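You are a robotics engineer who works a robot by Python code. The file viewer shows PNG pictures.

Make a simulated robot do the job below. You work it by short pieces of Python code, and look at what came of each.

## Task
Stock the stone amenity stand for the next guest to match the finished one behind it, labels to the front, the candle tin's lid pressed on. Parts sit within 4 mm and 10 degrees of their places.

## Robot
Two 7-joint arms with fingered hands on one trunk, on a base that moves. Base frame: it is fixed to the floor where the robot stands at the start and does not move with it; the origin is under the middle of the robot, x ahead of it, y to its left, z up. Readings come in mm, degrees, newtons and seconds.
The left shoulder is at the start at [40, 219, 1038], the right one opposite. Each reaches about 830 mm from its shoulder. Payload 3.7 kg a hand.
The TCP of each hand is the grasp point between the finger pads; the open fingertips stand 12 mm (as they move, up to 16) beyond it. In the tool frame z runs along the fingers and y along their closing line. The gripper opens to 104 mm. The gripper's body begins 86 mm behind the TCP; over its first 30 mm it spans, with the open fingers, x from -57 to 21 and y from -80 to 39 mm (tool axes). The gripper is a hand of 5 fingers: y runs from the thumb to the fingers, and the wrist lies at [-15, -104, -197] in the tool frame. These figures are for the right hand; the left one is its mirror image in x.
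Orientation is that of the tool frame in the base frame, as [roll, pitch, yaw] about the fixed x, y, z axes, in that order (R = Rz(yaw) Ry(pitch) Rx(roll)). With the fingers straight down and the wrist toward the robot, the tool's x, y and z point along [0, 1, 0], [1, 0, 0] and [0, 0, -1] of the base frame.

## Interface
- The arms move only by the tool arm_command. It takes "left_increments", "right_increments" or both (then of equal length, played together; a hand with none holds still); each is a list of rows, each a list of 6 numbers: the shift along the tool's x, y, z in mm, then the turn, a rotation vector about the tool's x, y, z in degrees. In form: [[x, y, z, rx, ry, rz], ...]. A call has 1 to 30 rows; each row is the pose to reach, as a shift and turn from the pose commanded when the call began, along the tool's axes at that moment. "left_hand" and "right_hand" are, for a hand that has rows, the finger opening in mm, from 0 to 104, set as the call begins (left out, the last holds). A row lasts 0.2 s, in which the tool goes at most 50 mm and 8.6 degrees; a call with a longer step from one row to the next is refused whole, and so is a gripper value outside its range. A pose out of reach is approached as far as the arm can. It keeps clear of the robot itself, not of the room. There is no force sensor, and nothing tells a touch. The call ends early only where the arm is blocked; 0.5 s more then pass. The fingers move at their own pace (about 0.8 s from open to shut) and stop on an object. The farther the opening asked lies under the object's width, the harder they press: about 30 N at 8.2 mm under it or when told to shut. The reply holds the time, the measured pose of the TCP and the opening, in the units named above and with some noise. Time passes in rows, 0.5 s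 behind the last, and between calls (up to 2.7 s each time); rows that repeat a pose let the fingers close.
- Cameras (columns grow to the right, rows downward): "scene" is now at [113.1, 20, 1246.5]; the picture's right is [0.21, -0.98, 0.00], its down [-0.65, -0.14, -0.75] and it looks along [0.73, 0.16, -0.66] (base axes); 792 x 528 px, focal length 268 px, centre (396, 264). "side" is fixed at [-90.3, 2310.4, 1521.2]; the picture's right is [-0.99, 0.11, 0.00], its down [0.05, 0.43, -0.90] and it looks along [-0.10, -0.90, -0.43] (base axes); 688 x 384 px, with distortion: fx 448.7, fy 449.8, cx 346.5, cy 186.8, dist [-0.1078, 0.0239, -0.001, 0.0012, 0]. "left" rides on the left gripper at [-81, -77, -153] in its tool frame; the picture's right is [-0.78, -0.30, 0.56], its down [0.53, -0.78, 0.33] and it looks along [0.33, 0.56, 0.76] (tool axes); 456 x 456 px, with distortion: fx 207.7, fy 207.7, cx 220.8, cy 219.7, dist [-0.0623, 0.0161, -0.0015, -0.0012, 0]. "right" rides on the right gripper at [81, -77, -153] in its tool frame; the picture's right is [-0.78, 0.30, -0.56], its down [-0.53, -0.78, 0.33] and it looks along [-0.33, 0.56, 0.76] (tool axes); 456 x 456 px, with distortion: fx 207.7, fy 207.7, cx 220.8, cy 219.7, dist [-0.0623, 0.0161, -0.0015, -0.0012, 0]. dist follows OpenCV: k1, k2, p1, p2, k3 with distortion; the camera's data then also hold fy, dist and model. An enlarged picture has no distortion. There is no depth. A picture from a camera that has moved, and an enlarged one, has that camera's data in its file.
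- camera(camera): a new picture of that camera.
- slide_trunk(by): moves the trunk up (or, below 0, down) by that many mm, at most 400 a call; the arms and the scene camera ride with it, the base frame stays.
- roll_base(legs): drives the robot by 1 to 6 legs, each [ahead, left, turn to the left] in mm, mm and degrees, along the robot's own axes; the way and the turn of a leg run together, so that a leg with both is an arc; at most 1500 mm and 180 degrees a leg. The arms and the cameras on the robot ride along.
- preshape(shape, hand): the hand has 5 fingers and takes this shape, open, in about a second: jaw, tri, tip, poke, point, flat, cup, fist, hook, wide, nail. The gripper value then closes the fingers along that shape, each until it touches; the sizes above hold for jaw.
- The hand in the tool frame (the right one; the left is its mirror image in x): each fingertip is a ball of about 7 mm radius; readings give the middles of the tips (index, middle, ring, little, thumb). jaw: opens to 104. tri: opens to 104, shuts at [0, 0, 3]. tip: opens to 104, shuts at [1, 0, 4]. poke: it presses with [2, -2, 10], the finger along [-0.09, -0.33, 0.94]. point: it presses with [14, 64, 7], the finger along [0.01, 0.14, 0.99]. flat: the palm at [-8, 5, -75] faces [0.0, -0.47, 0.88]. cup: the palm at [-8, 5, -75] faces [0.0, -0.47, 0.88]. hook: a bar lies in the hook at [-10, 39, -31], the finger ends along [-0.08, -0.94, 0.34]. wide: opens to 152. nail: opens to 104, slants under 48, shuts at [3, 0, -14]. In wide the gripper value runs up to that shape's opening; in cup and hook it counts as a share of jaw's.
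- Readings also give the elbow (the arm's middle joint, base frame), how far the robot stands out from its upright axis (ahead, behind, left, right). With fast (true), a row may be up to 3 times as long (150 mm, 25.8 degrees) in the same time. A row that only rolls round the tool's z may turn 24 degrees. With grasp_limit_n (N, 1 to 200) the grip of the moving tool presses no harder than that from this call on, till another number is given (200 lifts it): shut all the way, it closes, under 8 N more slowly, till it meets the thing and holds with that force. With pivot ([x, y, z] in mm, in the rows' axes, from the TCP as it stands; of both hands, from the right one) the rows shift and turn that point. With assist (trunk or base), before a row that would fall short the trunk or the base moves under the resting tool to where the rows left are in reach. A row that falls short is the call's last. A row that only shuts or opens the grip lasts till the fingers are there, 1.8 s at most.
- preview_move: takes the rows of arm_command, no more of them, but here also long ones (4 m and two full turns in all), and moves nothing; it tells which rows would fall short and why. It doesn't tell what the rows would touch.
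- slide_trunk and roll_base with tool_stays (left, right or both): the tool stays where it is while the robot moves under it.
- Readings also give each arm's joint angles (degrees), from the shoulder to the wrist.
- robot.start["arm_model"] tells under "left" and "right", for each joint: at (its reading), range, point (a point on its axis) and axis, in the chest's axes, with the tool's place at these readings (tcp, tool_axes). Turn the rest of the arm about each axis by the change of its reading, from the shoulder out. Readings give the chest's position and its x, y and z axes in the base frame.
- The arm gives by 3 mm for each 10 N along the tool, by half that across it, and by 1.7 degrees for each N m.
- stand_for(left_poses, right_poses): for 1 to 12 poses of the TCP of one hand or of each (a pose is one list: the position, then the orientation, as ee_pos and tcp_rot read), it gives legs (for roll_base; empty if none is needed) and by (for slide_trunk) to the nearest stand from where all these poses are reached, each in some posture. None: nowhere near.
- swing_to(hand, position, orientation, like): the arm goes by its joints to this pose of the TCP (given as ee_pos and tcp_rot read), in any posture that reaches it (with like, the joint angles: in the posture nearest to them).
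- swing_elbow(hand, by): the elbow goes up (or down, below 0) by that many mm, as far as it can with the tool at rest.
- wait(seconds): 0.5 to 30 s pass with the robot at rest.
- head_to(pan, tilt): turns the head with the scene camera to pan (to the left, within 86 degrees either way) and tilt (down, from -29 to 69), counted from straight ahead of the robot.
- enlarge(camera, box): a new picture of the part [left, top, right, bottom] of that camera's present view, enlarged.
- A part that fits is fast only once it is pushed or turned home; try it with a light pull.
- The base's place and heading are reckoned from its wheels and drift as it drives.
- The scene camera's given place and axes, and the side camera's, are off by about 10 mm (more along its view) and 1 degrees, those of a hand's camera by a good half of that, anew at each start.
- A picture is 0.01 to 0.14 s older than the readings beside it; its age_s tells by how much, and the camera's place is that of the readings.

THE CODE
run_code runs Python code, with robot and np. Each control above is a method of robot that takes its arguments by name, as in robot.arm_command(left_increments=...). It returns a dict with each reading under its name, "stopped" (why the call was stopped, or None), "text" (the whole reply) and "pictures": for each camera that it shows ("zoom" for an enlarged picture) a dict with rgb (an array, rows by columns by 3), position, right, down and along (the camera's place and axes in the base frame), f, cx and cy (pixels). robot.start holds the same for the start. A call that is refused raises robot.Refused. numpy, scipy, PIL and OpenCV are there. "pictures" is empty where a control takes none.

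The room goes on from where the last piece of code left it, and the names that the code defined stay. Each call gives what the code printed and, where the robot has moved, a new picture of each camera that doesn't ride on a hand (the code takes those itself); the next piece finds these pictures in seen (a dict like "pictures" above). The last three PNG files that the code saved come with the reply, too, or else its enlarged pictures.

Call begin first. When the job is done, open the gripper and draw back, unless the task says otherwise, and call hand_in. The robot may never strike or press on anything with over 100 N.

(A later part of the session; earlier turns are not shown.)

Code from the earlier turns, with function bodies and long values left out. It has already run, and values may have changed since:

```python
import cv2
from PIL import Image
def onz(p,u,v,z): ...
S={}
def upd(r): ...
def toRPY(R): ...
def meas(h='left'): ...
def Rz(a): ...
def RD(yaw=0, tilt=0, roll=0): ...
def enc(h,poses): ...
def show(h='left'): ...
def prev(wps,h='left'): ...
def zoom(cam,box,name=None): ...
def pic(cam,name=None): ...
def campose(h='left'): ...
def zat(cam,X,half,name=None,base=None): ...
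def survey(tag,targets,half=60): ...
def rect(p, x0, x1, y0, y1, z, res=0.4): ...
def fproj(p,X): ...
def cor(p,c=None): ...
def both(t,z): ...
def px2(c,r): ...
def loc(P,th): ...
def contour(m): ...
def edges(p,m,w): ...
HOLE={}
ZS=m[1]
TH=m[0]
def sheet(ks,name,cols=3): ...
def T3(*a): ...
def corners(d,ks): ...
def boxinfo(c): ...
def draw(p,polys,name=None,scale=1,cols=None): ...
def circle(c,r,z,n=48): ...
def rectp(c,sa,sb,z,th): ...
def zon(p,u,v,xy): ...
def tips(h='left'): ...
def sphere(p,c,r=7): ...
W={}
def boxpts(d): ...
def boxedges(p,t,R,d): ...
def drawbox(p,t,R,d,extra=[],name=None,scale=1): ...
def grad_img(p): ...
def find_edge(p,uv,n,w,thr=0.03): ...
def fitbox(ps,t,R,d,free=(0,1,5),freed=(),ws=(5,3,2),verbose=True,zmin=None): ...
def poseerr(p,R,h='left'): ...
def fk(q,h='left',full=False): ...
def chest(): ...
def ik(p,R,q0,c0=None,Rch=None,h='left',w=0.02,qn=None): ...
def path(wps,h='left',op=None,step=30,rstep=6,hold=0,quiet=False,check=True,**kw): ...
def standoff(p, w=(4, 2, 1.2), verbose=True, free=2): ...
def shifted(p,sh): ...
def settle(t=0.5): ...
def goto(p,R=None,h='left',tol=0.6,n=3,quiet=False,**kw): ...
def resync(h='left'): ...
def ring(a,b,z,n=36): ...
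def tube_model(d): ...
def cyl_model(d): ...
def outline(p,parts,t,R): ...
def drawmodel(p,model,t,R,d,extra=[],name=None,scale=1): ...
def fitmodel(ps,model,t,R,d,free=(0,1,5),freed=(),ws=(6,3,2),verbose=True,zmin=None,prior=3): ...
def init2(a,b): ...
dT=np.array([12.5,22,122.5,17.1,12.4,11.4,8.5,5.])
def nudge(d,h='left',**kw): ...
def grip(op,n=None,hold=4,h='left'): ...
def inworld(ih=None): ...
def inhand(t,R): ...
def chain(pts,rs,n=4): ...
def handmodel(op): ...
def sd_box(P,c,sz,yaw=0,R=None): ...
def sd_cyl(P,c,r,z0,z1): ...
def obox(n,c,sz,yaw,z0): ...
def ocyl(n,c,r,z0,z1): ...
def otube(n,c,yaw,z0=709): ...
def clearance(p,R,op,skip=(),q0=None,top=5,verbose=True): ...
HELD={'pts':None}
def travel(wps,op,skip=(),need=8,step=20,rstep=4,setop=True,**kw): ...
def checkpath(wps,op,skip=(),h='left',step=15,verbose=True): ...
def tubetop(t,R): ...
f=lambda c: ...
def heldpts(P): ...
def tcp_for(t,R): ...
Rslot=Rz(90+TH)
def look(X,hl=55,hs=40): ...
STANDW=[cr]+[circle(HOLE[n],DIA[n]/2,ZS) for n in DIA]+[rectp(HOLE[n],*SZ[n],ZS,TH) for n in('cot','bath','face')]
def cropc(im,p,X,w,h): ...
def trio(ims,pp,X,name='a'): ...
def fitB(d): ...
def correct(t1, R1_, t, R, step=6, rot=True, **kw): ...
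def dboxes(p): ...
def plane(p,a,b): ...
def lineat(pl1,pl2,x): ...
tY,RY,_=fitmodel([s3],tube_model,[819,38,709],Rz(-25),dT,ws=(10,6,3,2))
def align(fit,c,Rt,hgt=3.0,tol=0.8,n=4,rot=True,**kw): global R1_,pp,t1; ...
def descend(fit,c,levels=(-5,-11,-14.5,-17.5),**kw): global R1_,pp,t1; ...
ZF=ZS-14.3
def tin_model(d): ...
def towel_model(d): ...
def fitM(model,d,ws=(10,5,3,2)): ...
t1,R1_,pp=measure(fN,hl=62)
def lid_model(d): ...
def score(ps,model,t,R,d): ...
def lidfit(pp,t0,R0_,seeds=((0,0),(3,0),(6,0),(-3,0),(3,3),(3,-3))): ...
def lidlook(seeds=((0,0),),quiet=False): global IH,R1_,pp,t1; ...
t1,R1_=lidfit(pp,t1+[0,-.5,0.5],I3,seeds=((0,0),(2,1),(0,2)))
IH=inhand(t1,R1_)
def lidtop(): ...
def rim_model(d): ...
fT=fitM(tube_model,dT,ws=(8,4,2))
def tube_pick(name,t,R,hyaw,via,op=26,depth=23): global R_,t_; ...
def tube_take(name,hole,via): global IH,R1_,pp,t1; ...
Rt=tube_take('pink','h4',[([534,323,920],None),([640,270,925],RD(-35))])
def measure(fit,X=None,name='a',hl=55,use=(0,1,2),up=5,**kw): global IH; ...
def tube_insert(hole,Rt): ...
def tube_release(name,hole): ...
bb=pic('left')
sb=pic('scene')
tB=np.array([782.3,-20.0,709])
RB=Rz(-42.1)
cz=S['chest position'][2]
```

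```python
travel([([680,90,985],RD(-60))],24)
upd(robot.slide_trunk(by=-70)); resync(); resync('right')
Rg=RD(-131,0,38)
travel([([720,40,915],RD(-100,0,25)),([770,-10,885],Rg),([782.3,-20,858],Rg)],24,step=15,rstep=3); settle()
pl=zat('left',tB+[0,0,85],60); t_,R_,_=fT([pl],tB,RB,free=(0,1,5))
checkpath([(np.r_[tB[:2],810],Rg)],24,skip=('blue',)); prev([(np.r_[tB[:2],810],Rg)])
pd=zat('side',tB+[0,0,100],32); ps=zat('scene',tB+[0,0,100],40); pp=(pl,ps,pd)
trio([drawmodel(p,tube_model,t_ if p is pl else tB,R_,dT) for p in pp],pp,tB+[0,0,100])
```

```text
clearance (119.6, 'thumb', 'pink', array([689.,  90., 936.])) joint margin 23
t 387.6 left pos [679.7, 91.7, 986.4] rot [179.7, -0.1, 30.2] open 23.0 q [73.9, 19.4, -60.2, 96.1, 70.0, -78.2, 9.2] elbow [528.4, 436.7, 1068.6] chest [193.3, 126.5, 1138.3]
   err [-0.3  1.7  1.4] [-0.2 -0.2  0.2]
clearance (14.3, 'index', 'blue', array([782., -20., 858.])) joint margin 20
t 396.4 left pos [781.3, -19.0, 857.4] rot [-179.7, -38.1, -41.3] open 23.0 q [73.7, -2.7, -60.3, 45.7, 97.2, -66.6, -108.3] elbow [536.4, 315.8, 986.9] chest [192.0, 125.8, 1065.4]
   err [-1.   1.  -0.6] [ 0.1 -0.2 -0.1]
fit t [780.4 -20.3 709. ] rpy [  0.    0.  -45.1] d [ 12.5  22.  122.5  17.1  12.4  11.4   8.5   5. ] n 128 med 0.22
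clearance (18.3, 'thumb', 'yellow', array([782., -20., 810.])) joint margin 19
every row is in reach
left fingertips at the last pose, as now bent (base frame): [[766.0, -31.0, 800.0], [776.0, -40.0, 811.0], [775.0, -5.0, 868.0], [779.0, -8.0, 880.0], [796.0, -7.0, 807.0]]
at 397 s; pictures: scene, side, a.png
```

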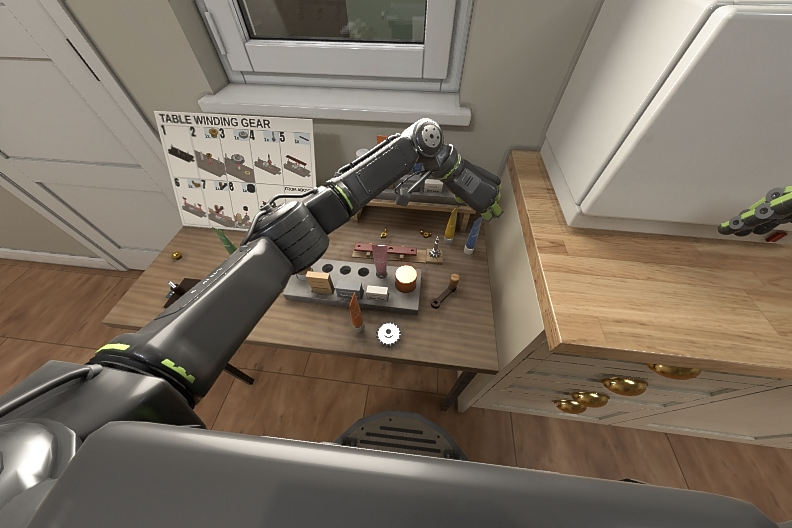

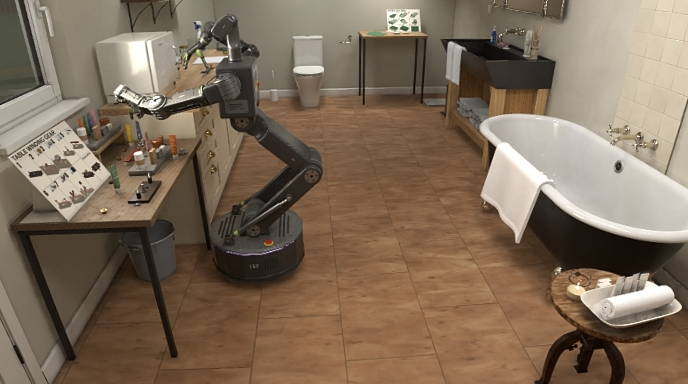

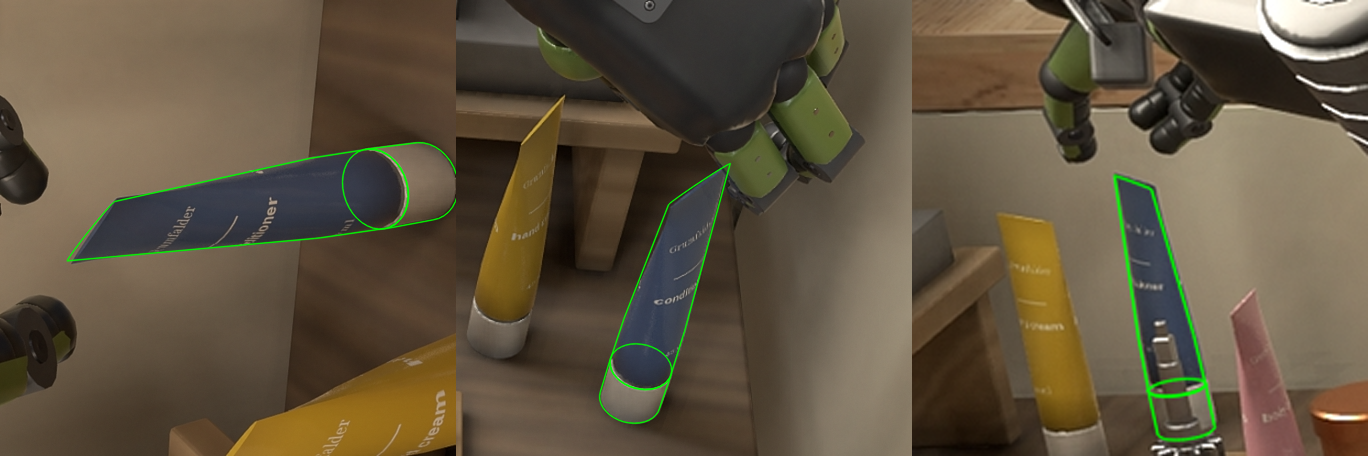

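```python
xh=Rz(-131)@np.array([0,1.,0])
goto(np.r_[(tB[:2]+t_[:2])/2,811]-2.3*xh,Rg,step=5,n=1)
pl=zat('left',tB+[0,0,75],75); t_,R_,_=fT([pl],t_,RB,free=(0,1,5)); 
pm,Rm=meas(); tipc=pm+Rm@[0,-0.6,3.7]; d=np.r_[t_[:2]-tipc[:2],0]; print('centre by',d)
if np.linalg.norm(d)>4: raise RuntimeError('look')
if np.linalg.norm(d)>0.7: nudge(d)
pa=pl
grip(15,8,hold=1); grip(0,8,hold=4)
pl0=zat('left',t_+[0,0,75],75); t0,R0_,_=fT([pl0],t_,R_,free=(0,1,3,4,5)); IH=inhand(t0,R0_)
heldpts(np.vstack([ring(13,13,z,8) for z in(0,25,50)]+[ring(15,8,80,8)]))
nudge([0,0,15],step=5); nudge([-15,0,15],step=8,quiet=False)
X=inworld()[0]+[0,0,65]; pp=look(X,75); t1,R1_,_=fT(list(pp),*inworld(),free=range(6)); IH=inhand(t1,R1_)
trio([drawmodel(p,tube_model,t1,R1_,dT) for p in pp],pp,X)
```

```text
t 399.3 left pos [779.1, -18.6, 810.9] rot [-179.7, -38.1, -41.3] open 23.0 q [73.3, -1.3, -72.5, 44.1, 108.5, -58.9, -113.8] elbow [536.4, 321.2, 987.5] chest [193.1, 126.6, 1069.5]
   left to go [ 0.5 -0.   0.1] [-0.11, 0.23, 0.12] iters 0 off [0. 0. 0.]
fit t [783.  -21.1 709. ] rpy [  0.    0.  -43.9] d [ 12.5  22.  122.5  17.1  12.4  11.4   8.5   5. ] n 140 med 0.14
centre by [ 1.7 -1.5  0. ]
opening 15.0 tips [[-8.5, 12.4, 3.1], [9.2, 10.7, 2.9]] [-1.2, -9.6, 0.5] pos [781.2, -21.0, 810.8]
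opening 11.2 tips [[-7.5, 10.5, 3.5], [9.3, 10.3, 2.5]] [0.7, -10.6, 1.8] pos [781.2, -20.9, 811.0]
fit t [781.4 -19.6 709. ] rpy [  0.7   1.9 -43.6] d [ 12.5  22.  122.5  17.1  12.4  11.4   8.5   5. ] n 132 med 0.1
t 404.3 left pos [767.0, -21.2, 838.4] rot [-179.7, -38.1, -41.2] open 10.0 q [76.4, 2.0, -75.5, 52.3, 109.8, -57.4, -107.0] elbow [542.3, 340.2, 1001.1] chest [191.4, 127.4, 1069.1]
   err [ 0.7 -1.1 -2.6] [ 0.1 -0.2 -0. ]
fit t [768.3 -21.2 737.9] rpy [  0.7  -0.5 -44.2] d [ 12.5  22.  122.5  17.1  12.4  11.4   8.5   5. ] n 369 med 0.27
at 404 s; pictures: scene, side, a.png
```

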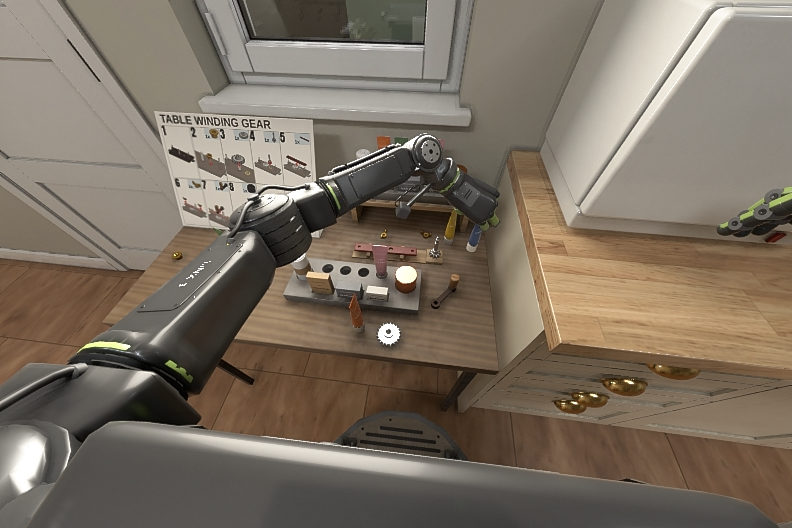

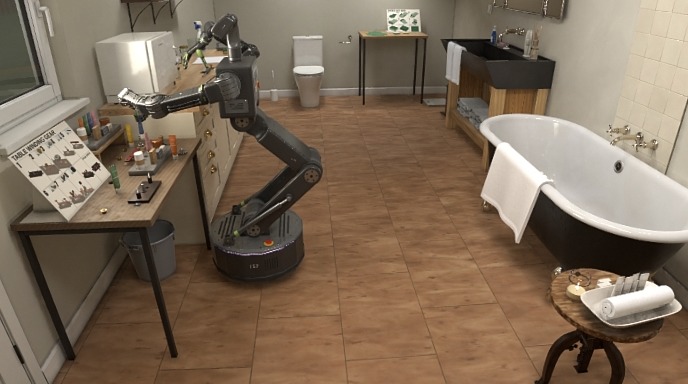

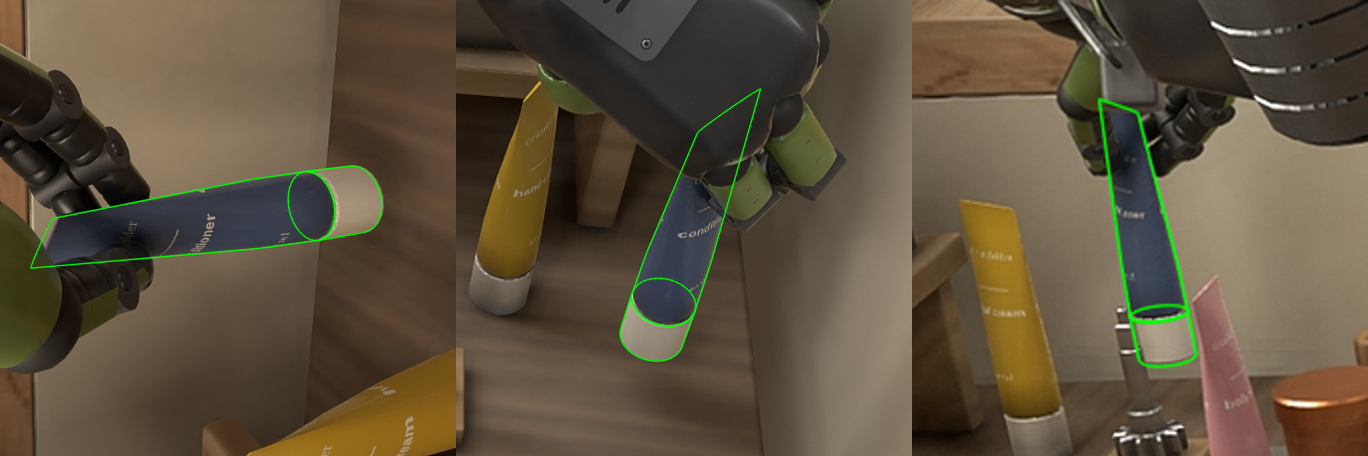

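```python
def tube_setdown(name,c,Rt,via):
    global t1,R1_,IH,pp
    pg,Rg=tcp_for(np.r_[c,709+14],Rt); print('hand',toRPY(Rg))
    travel(via+[(pg+[0,0,60],Rg),(pg,Rg)],10,skip=(name,),setop=False,need=8,step=20,rstep=4)
    for k,hz in enumerate((3.0,-0.6)):
        X=inworld()[0]+[0,0,65]; pp=look(X,75); t1,R1_,_=fT(list(pp),*inworld(),free=range(6)); IH=inhand(t1,R1_)
        correct(t1,R1_,np.r_[t1[:2],709+hz],Rz(toRPY(R1_)[2]),step=3 if k==0 else 1.5,rot=(k==0))
    X=inworld()[0]+[0,0,65]; pp=look(X,75); t1,R1_,_=fT(list(pp),*inworld(),free=range(6)); IH=inhand(t1,R1_)
    trio([drawmodel(p,tube_model,t1,R1_,dT) for p in pp],pp,X)
tube_setdown('blue',np.array([590.,-5]),Rz(-5),[([740,-15,890],None)])
```

```text
hand [179.5 -37.6  -1.5]
clearance (18.0, 'held', 'crank', array([644.,  -8., 886.])) joint margin 26
t 408.1 left pos [588.6, -4.6, 823.0] rot [179.6, -37.6, -1.9] open 10.0 q [77.3, 12.3, -94.0, 116.1, 31.7, -60.5, 12.0] elbow [537.7, 396.7, 996.2] chest [192.5, 127.2, 1065.6]
   err [-1.3  0.1 -0.5] [ 0.1  0.  -0.3]
fit t [590.1  -4.6 721.4] rpy [ 1.3  0.3 -4.4] d [ 12.5  22.  122.5  17.1  12.4  11.4   8.5   5. ] n 333 med 0.34
fit t [590.   -2.7 712.3] rpy [ 1.2  0.6 -5.3] d [ 12.5  22.  122.5  17.1  12.4  11.4   8.5   5. ] n 317 med 0.38
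fit t [589.7  -1.7 710.3] rpy [ 1.1  0.2 -6.7] d [ 12.5  22.  122.5  17.1  12.4  11.4   8.5   5. ] n 322 med 0.35
at 410 s; pictures: scene, side, a.png
```

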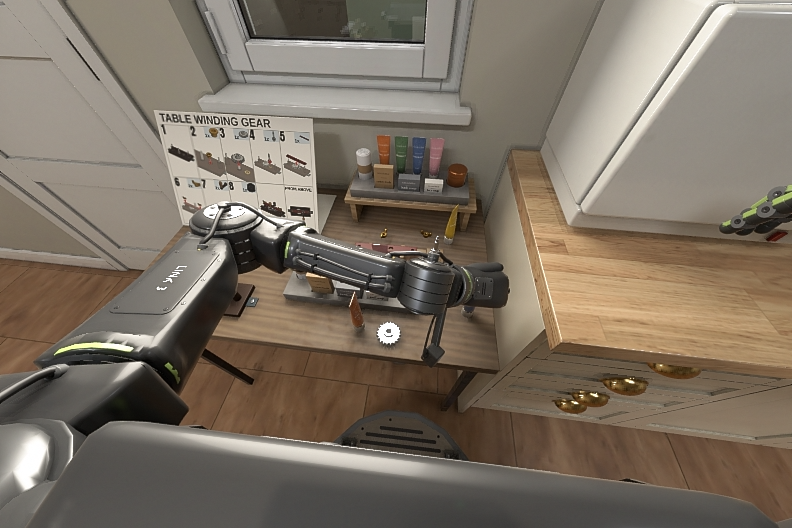

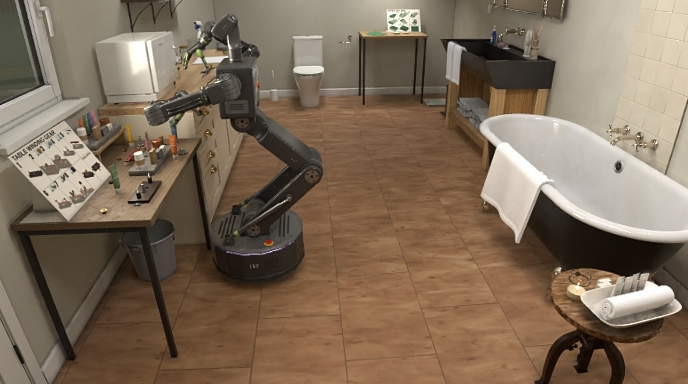

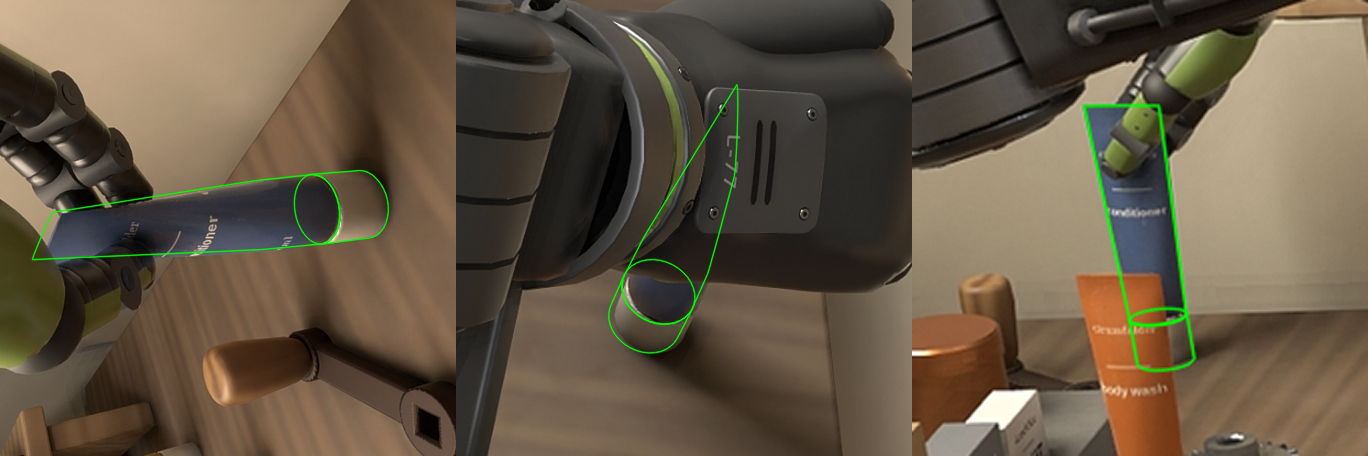

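```python
nudge([0,0,-1.5],step=1); print(S['left_ee_pos'])
grip(14,hold=3); grip(26,hold=3)
nudge([-8,0,45],step=6); HELD['pts']=None
otube('blue',t1,-5); resync()
travel([([590,-3,890],RD(-95,0,10))],26); settle()
ps=zat('scene',t1+[0,0,60],40); pl=zat('left',t1+[0,0,60],55)
tB,RB,_=fT([pl],np.r_[t1[:2],709],Rz(-5),free=(0,1,5)); tB2,RB2,_=fT([ps],tB,RB,free=(0,1,5))
otube('blue',tB,toRPY(RB)[2])
tube_pick('blue',tB,RB,toRPY(RB)[2]-90,[])
```

```text
[588.5, -2.7, 810.9]
opening 12.7 tips [[-8.0, 13.5, 3.6], [8.9, 11.6, 3.2]] [0.8, -12.0, 1.6] pos [589.5, -2.4, 807.8]
opening 25.0 tips [[-8.1, 21.2, 4.5], [8.7, 19.4, 4.1]] [-0.2, -21.1, 2.8] pos [589.6, -2.4, 807.8]
clearance (17.3, 'index', 'blue', array([583.,  -2., 859.])) joint margin 27
t 417.3 left pos [588.8, -4.2, 891.6] rot [180.0, -10.3, -5.1] open 25.0 q [86.6, 12.3, -82.9, 100.3, 83.4, -58.7, -9.6] elbow [546.1, 393.1, 1055.1] chest [191.7, 126.2, 1069.7]
   err [-1.2 -1.2  1.6] [-0.  -0.3 -0.1]
fit t [590.7  -4.9 709. ] rpy [ 0.   0.  -4.1] d [ 12.5  22.  122.5  17.1  12.4  11.4   8.5   5. ] n 144 med 0.18
fit t [590.1  -3.9 709. ] rpy [ 0.  0. -4.] d [ 12.5  22.  122.5  17.1  12.4  11.4   8.5   5. ] n 145 med 0.17
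clearance (17.4, 'index', 'blue', array([591.,  -5., 856.])) joint margin 33
t 419.2 left pos [590.7, -3.5, 858.4] rot [179.8, -0.3, -3.9] open 25.0 q [81.4, 10.8, -82.3, 92.4, 90.5, -60.0, -15.0] elbow [543.1, 387.5, 1025.5] chest [191.7, 126.2, 1069.7]
   err [-0.   1.4  1.9] [-0.2 -0.3  0.2]
fit t [589.7  -2.5 709. ] rpy [ 0.   0.  -3.6] d [ 12.5  22.  122.5  17.1  12.4  11.4   8.5   5. ] n 140 med 0.12
clearance (34.2, 'middle', 'counter', array([590.,  -4., 844.])) joint margin 34
t 422.4 left pos [590.3, -2.9, 807.9] rot [-179.7, -0.3, -3.8] open 25.0 q [77.2, 10.8, -86.0, 91.1, 87.2, -56.1, -16.8] elbow [539.9, 384.2, 1005.4] chest [191.8, 126.2, 1071.4]
   left to go [-0.1 -0.8  0.6] [-0.28, 0.32, -0.31] iters 1 off [-0.5  0.5 -1. ]
fit t [589.   -2.4 709. ] rpy [ 0.   0.  -3.8] d [ 12.5  22.  122.5  17.1  12.4  11.4   8.5   5. ] n 137 med 0.15
in hand [-1.9  0.1 98.9] top [-1.4 -0.4 -1.1]
at 422 s; pictures: scene, side, a.png
```

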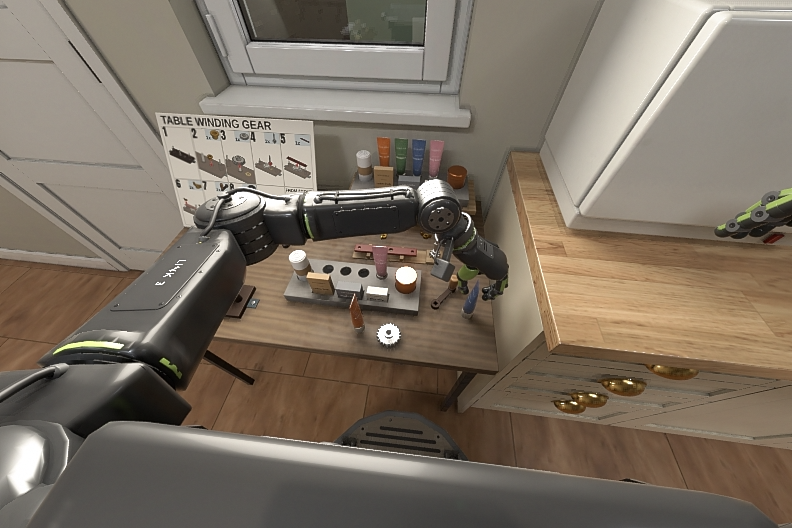

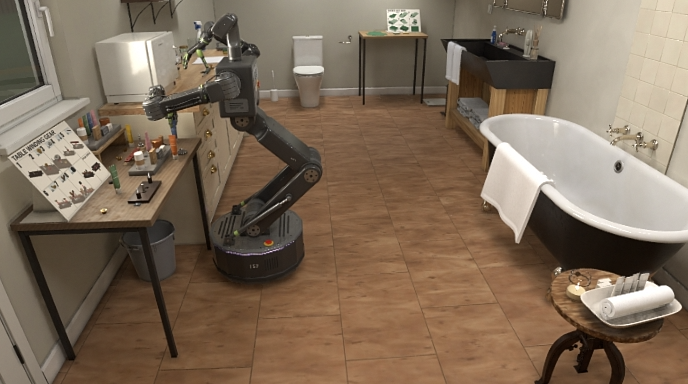

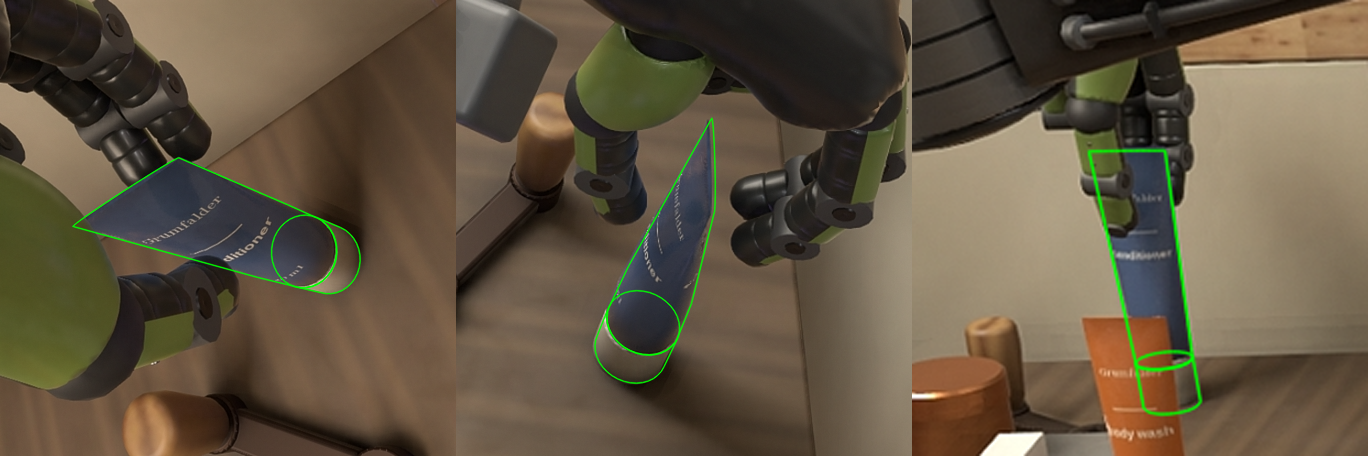

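```python
Rt=tube_take('blue','h3',[([590,0,915],None),([605,150,915],RD(-65)),([615,256,915],RD(-25))])
```

```text
opening 15.3 tips [[-8.3, 15.2, 4.5], [9.6, 14.2, 4.4]] [-0.6, -14.8, 3.2] pos [588.6, -3.4, 808.8]
opening 7.3 tips [[-8.1, 10.1, 3.8], [8.9, 9.1, 4.5]] [-1.5, -11.7, 2.8] pos [588.5, -3.5, 808.8]
fit t [588.5  -2.5 709. ] rpy [0.1 0.2 0.3] d [ 12.5  22.  122.5  17.1  12.4  11.4   8.5   5. ] n 131 med 0.18
in hand [-0.6 -0.5 99.8]
hand [-179.8   -0.5   84. ]
clearance (11.7, 'index', 'pink', array([667., 250., 847.])) joint margin 15
t 432.0 left pos [666.1, 250.6, 847.2] rot [-179.7, -0.7, 83.9] open 6.5 q [84.6, 44.3, -88.0, 120.3, 50.6, -79.1, 73.1] elbow [472.8, 554.5, 1043.6] chest [191.3, 127.6, 1066.7]
   err [-0.1  0.2  0.7] [ 0.  -0.1  0.1]
fit t [664.8 254.4 748.9] rpy [ 0.2 -1.1 87.1] d [ 12.5  22.  122.5  17.1  12.4  11.4   8.5   5. ] n 386 med 0.3
off [-1.1  4.1 13.2] [ 0.2 -1.1 87.1]
at 432 s; pictures: scene, side, a.png
```

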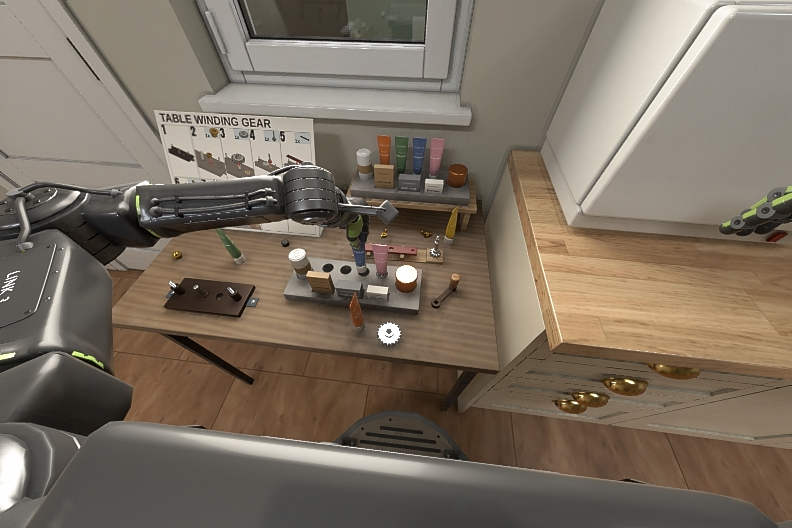

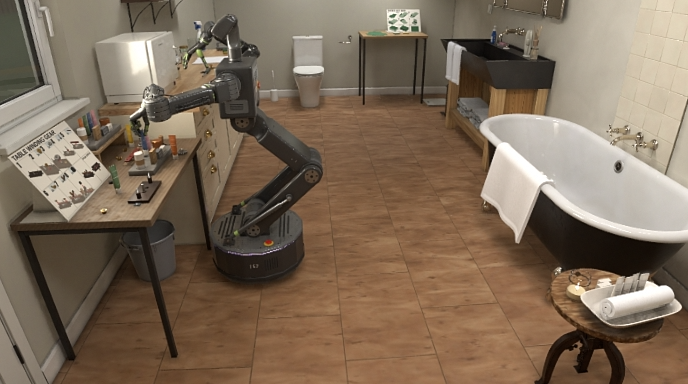

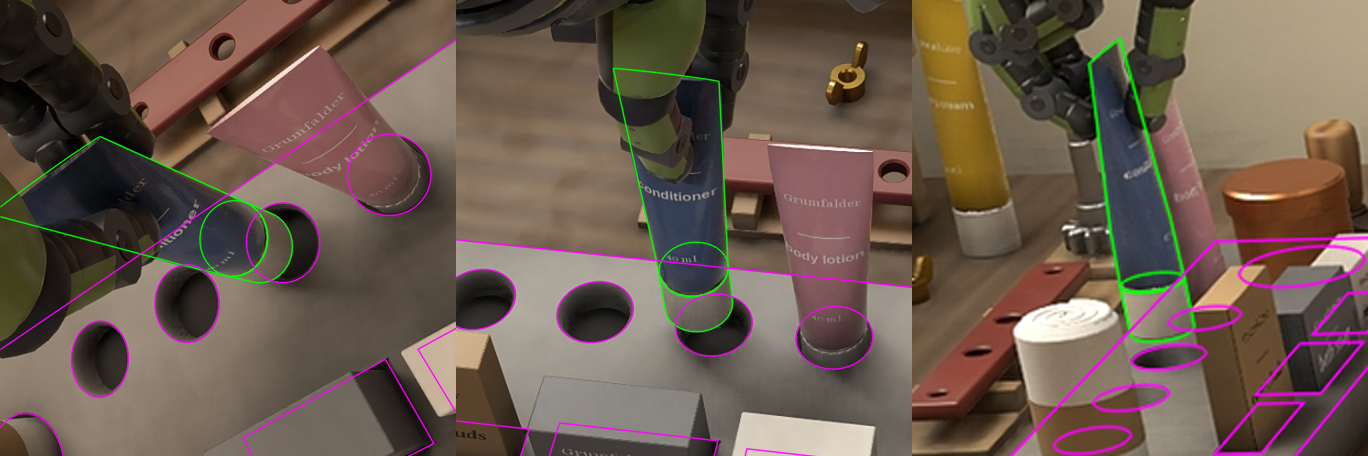

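```python
tube_insert('h3',Rt)
```

```text
hover off [-0.1 -0.4  2.6] rpy [-0.2 -0.1 88.8]
  aim -3.5 off [ 1.4  1.3 -0.7] rpy [-1.8 -0.5 87.1] tcp z 834.2 cmd 830.2 in hand [ 3.2  0.9 99.2] open 5.8
  does not follow
at 434 s; pictures: scene, side, a.png
```

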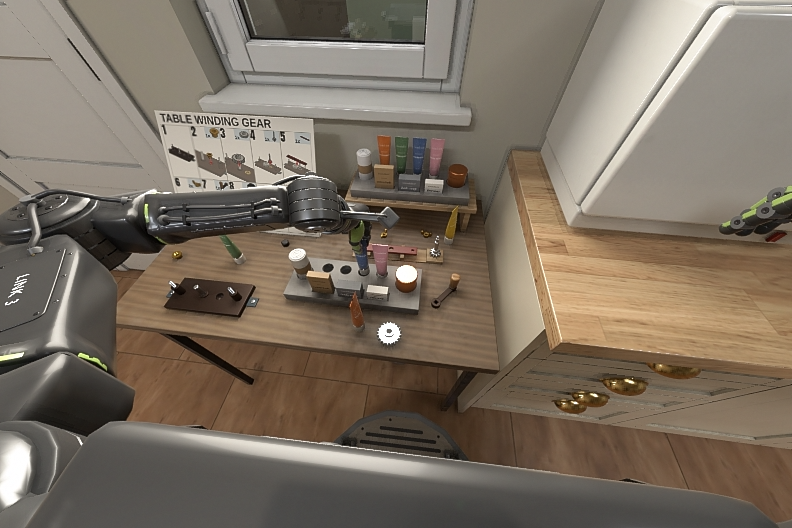

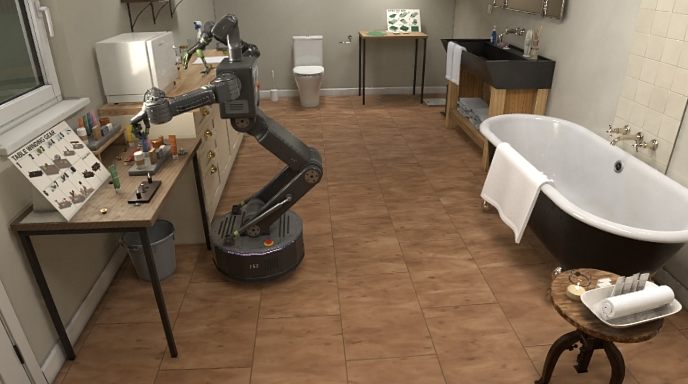

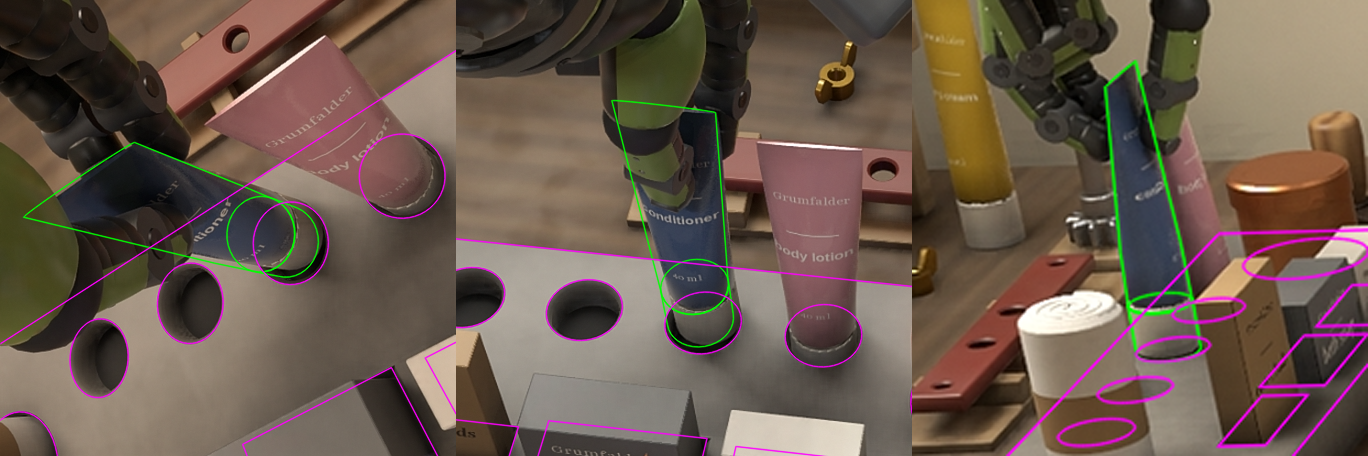

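```python
nudge([0,0,8],step=2,hold=1); show()
fT2=fitM(tube_model,dT,ws=(14,9,5,3,2))
t1,R1_,pp=measure(fT2,hl=62,up=40); print('off',t1-np.r_[HOLE['h3'],ZS],toRPY(R1_),np.round(score(pp,tube_model,t1,R1_,dT),2).tolist())
trio([drawmodel(p,tube_model,t1,R1_,dT,STANDW) for p in pp],pp,t1+[0,0,45])
```

```text
t 435.2 left pos [666.7, 248.8, 839.2] rot [-180.0, 0.4, 85.2] open 6.1 q [83.1, 44.2, -87.9, 120.0, 49.1, -78.6, 74.9] elbow [474.6, 554.5, 1038.4] chest [191.6, 127.5, 1066.0]
fit t [668.5 249.3 739.7] rpy [-2.3  0.5 86.8] d [ 12.5  22.  122.5  17.1  12.4  11.4   8.5   5. ] n 391 med 0.24
off [ 2.5 -0.9  4.1] [-2.3  0.5 86.8] [0.59, 0.44, 0.34]
at 435 s; pictures: scene, side, a.png
```

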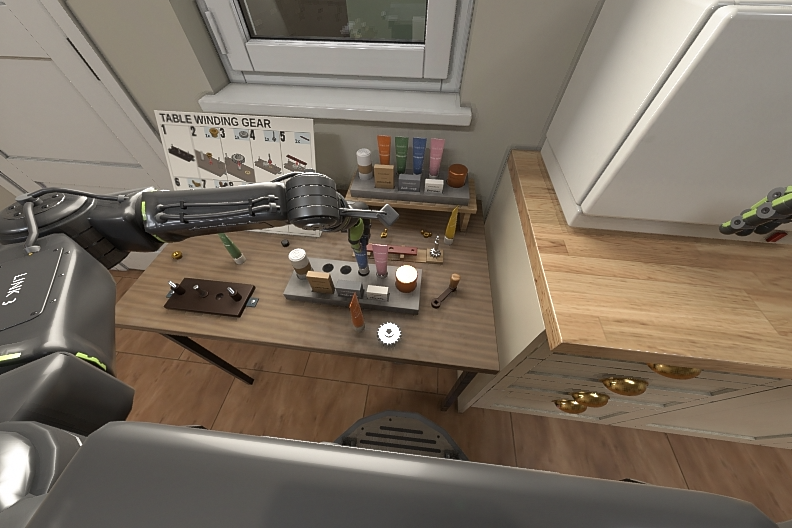

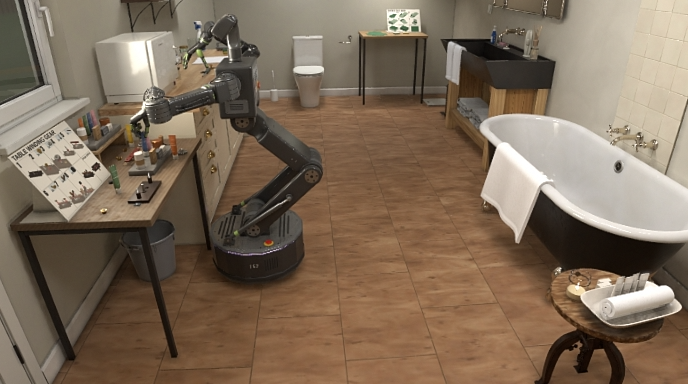

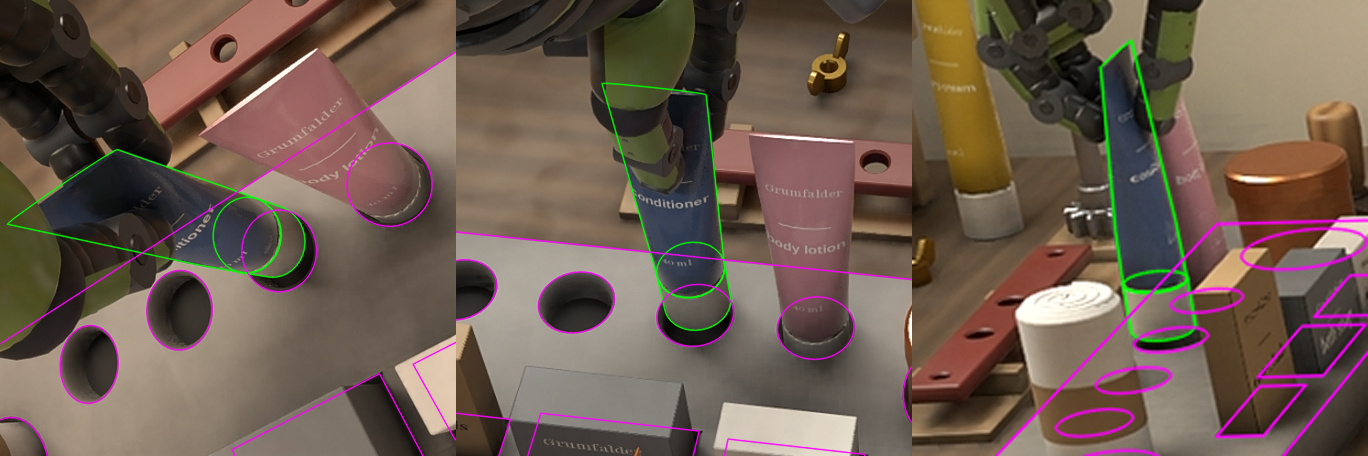

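```python
def tube_insert(hole,Rt):
    ok=align(fT2,HOLE[hole],Rt,hgt=2.5,tol=0.8,hl=62,up=40,n=7)
    if ok: descend(fT,HOLE[hole],levels=(-3.5,-10,-14.8),hl=62,up=50)
    trio([drawmodel(p,tube_model,t1,R1_,dT,STANDW) for p in pp],pp,t1+[0,0,55])
tube_insert('h3',Rt)
```

```text
hover off [ 0.  -1.5  2.8] rpy [-0.3  0.5 87.8]
  hover off [0.8 0.8 3.4] rpy [-0.4  0.4 86.6]
  hover off [0.2 0.1 2.5] rpy [-0.5 -0.1 86.9]
  aim -3.5 off [ 0.   0.4 -3.5] rpy [-1.  -0.1 87.6] tcp z 830.8 cmd 829.4 in hand [ 2.3  3.9 98.6] open 6.1
  aim -10 off [-0.   0.2 -9. ] rpy [-0.7 -0.6 91.5] tcp z 825.1 cmd 823.0 in hand [ 3.5  3.4 98.3] open 6.0
  aim -14.8 off [ -0.    0.7 -13.3] rpy [-0.2 -0.8 89.4] tcp z 820.2 cmd 817.1 in hand [ 4.5  2.1 97.9] open 6.0
at 440 s; pictures: scene, side, a.png
```

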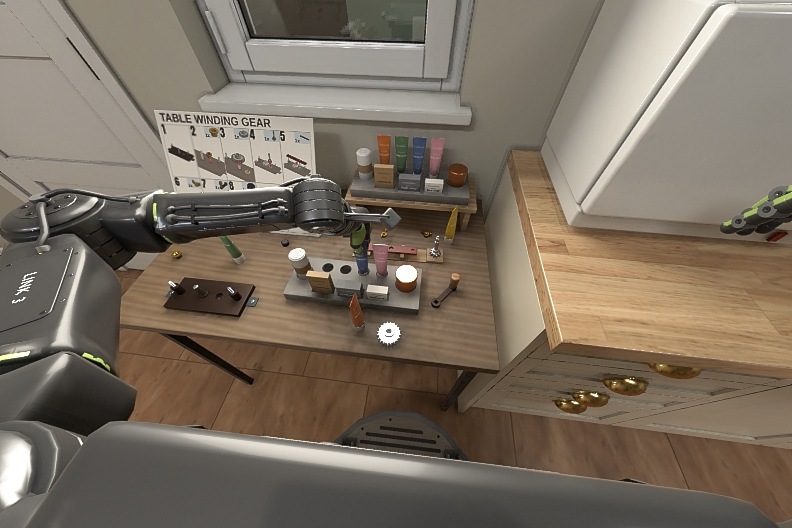

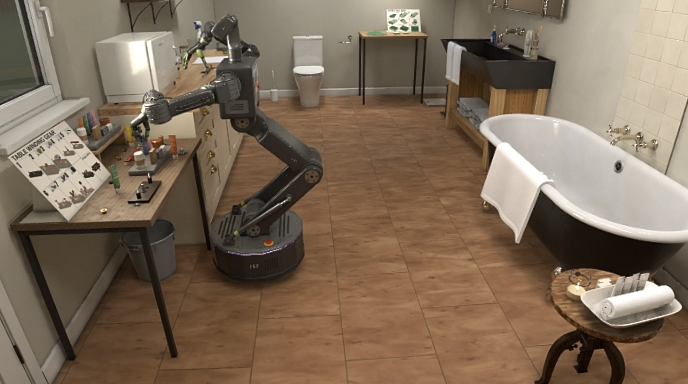

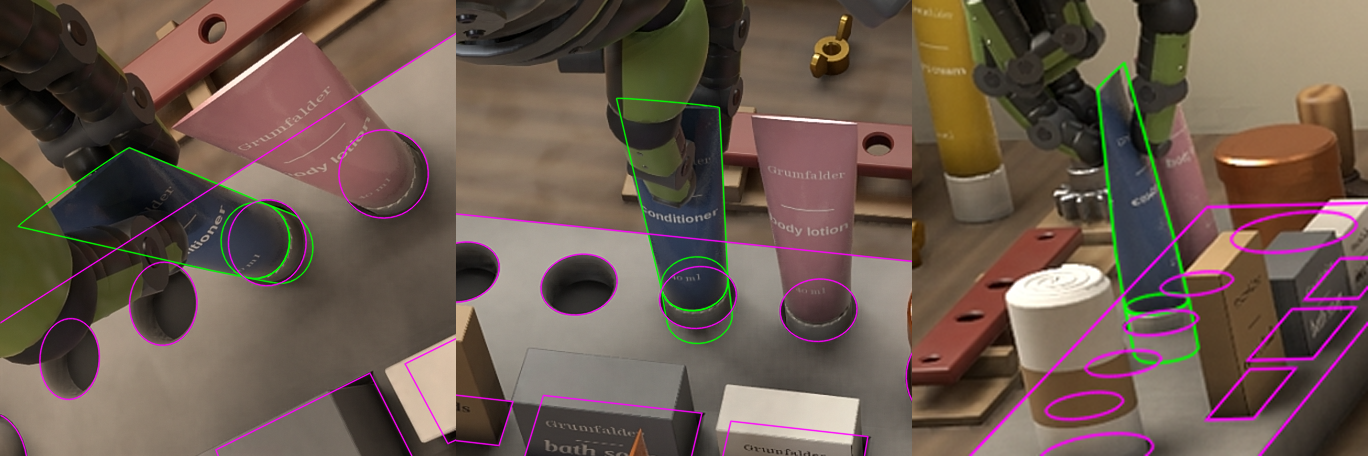

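```python
nudge([0,0,1.5]); tube_release('blue','h3')
travel([([680,420,920],RD(-15))],26); settle()
tG=np.array([690,591.,709]); ps=zat('scene',tG+[0,0,60],40); pd=zat('side',tG+[0,0,60],32)
tG,RG,_=fT([ps,pd],tG,Rz(66),free=(0,1,5)); otube('green',tG,toRPY(RG)[2])
tube_pick('green',tG,RG,toRPY(RG)[2]-90,[])
```

```text
opening 11.6 tips [[-8.1, 13.2, 3.4], [8.0, 11.6, 3.5]] [0.0, -14.2, 2.7] pos [666.7, 248.1, 819.1]
opening 23.4 tips [[-9.3, 18.4, 4.3], [7.6, 18.9, 3.5]] [0.1, -20.7, 3.3] pos [666.7, 248.2, 819.2]
blue off [  0.1   0.5 -13.4] [-0.6 -0.7 89.9]
clearance (30.8, 'index', 'blue', array([668., 263., 884.])) joint margin 25
t 448.5 left pos [678.0, 418.8, 920.9] rot [-179.9, -0.2, 75.4] open 25.9 q [90.1, 71.0, -80.2, 113.1, 75.9, -66.7, 30.3] elbow [355.0, 638.5, 1070.9] chest [191.8, 128.8, 1067.1]
   err [-2.  -1.2  0.9] [0.2 0.1 0.4]
fit t [688.8 592.1 709. ] rpy [ 0.   0.  68.1] d [ 12.5  22.  122.5  17.1  12.4  11.4   8.5   5. ] n 280 med 0.36
clearance (17.4, 'index', 'green', array([689., 592., 856.])) joint margin 33
t 452.0 left pos [687.9, 591.9, 856.9] rot [180.0, 0.2, 68.2] open 25.9 q [80.0, 80.8, -80.4, 87.2, 99.7, -54.1, -18.9] elbow [303.1, 658.2, 1059.0] chest [191.9, 128.2, 1066.0]
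   err [-0.9 -0.2  0.4] [-0.2  0.1  0.1]
fit t [687.2 592.  709. ] rpy [ 0.   0.  66.2] d [ 12.5  22.  122.5  17.1  12.4  11.4   8.5   5. ] n 136 med 0.21
clearance (61.5, 'thumb', 'plate', array([687., 592., 808.])) joint margin 57
t 455.3 left pos [686.9, 592.6, 809.4] rot [180.0, 0.2, 68.2] open 25.9 q [76.5, 80.0, -85.1, 86.1, 101.0, -46.1, -21.2] elbow [306.1, 656.6, 1052.6] chest [192.0, 128.3, 1066.4]
   left to go [ 1.1 -0.6 -0.9] [0.19, -0.07, -0.12] iters 1 off [ 1.9 -0.9  0.6]
fit t [689.7 593.5 709. ] rpy [ 0.   0.  66.7] d [ 12.5  22.  122.5  17.1  12.4  11.4   8.5   5. ] n 130 med 0.17
in hand [  2.3   2.3 100.4] top [1.9 2.3 0.4]
at 455 s; pictures: scene, side, a.png
```

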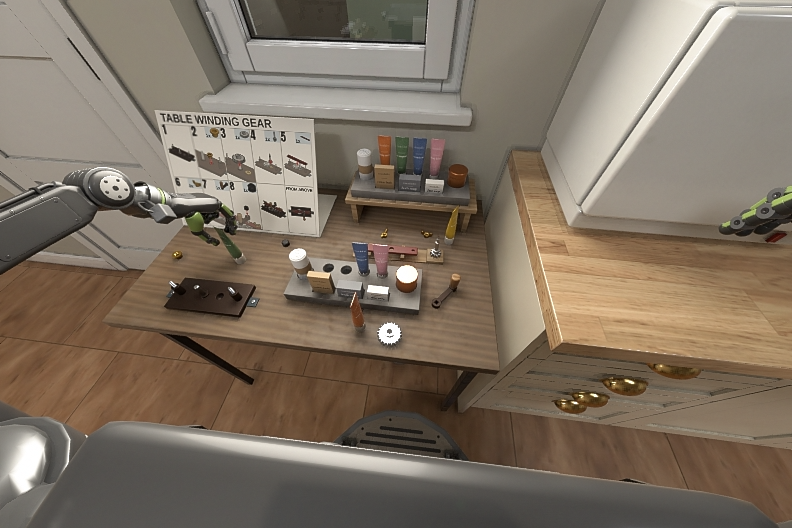

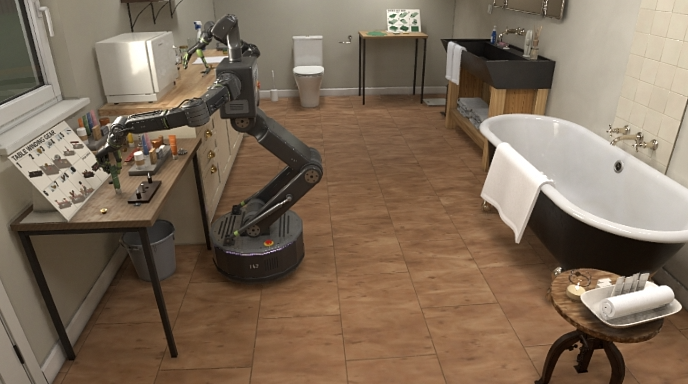

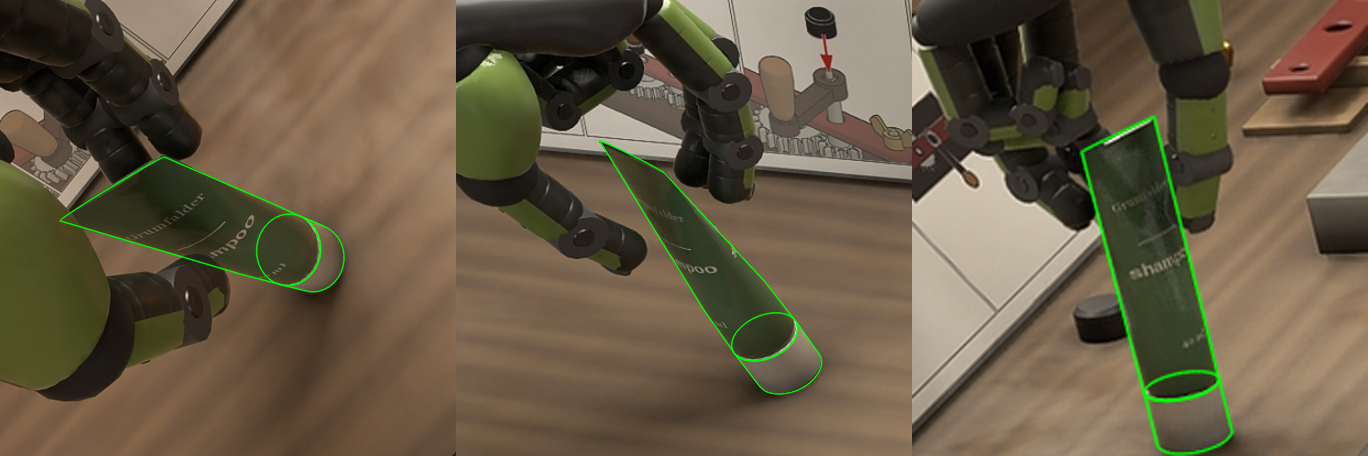

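```python
Rt=tube_take('green','h2',[([692,585,920],None),([705,430,925],RD(-12)),([690,320,915],RD(-4))])
```

```text
opening 14.1 tips [[-9.2, 13.7, 3.7], [9.1, 13.8, 4.3]] [-0.2, -16.4, 3.1] pos [690.3, 590.7, 810.4]
opening 5.4 tips [[-8.9, 10.3, 3.5], [8.0, 11.4, 4.1]] [-0.5, -10.1, 2.3] pos [690.3, 590.7, 810.4]
fit t [689.3 592.8 709. ] rpy [ 0.2 -0.8 68. ] d [ 12.5  22.  122.5  17.1  12.4  11.4   8.5   5. ] n 132 med 0.12
in hand [  1.9  -1.7 101.4]
hand [179.8   1.   88.3]
clearance (12.7, 'held', 'blue', array([669., 296., 864.])) joint margin 22
t 465.3 left pos [670.0, 294.5, 851.9] rot [179.6, 0.6, 87.9] open 5.4 q [84.4, 51.8, -87.7, 121.3, 50.8, -76.1, 72.3] elbow [443.2, 584.3, 1048.8] chest [192.4, 127.9, 1069.5]
   err [-0.8 -0.6  2.3] [ 0.2 -0.1 -0.3]
fit t [669.3 293.3 751. ] rpy [ 0.7  0.2 84.8] d [ 12.5  22.  122.5  17.1  12.4  11.4   8.5   5. ] n 364 med 0.26
off [ 1.7 -2.9 15.3] [ 0.7  0.2 84.8]
at 465 s; pictures: scene, side, a.png
```

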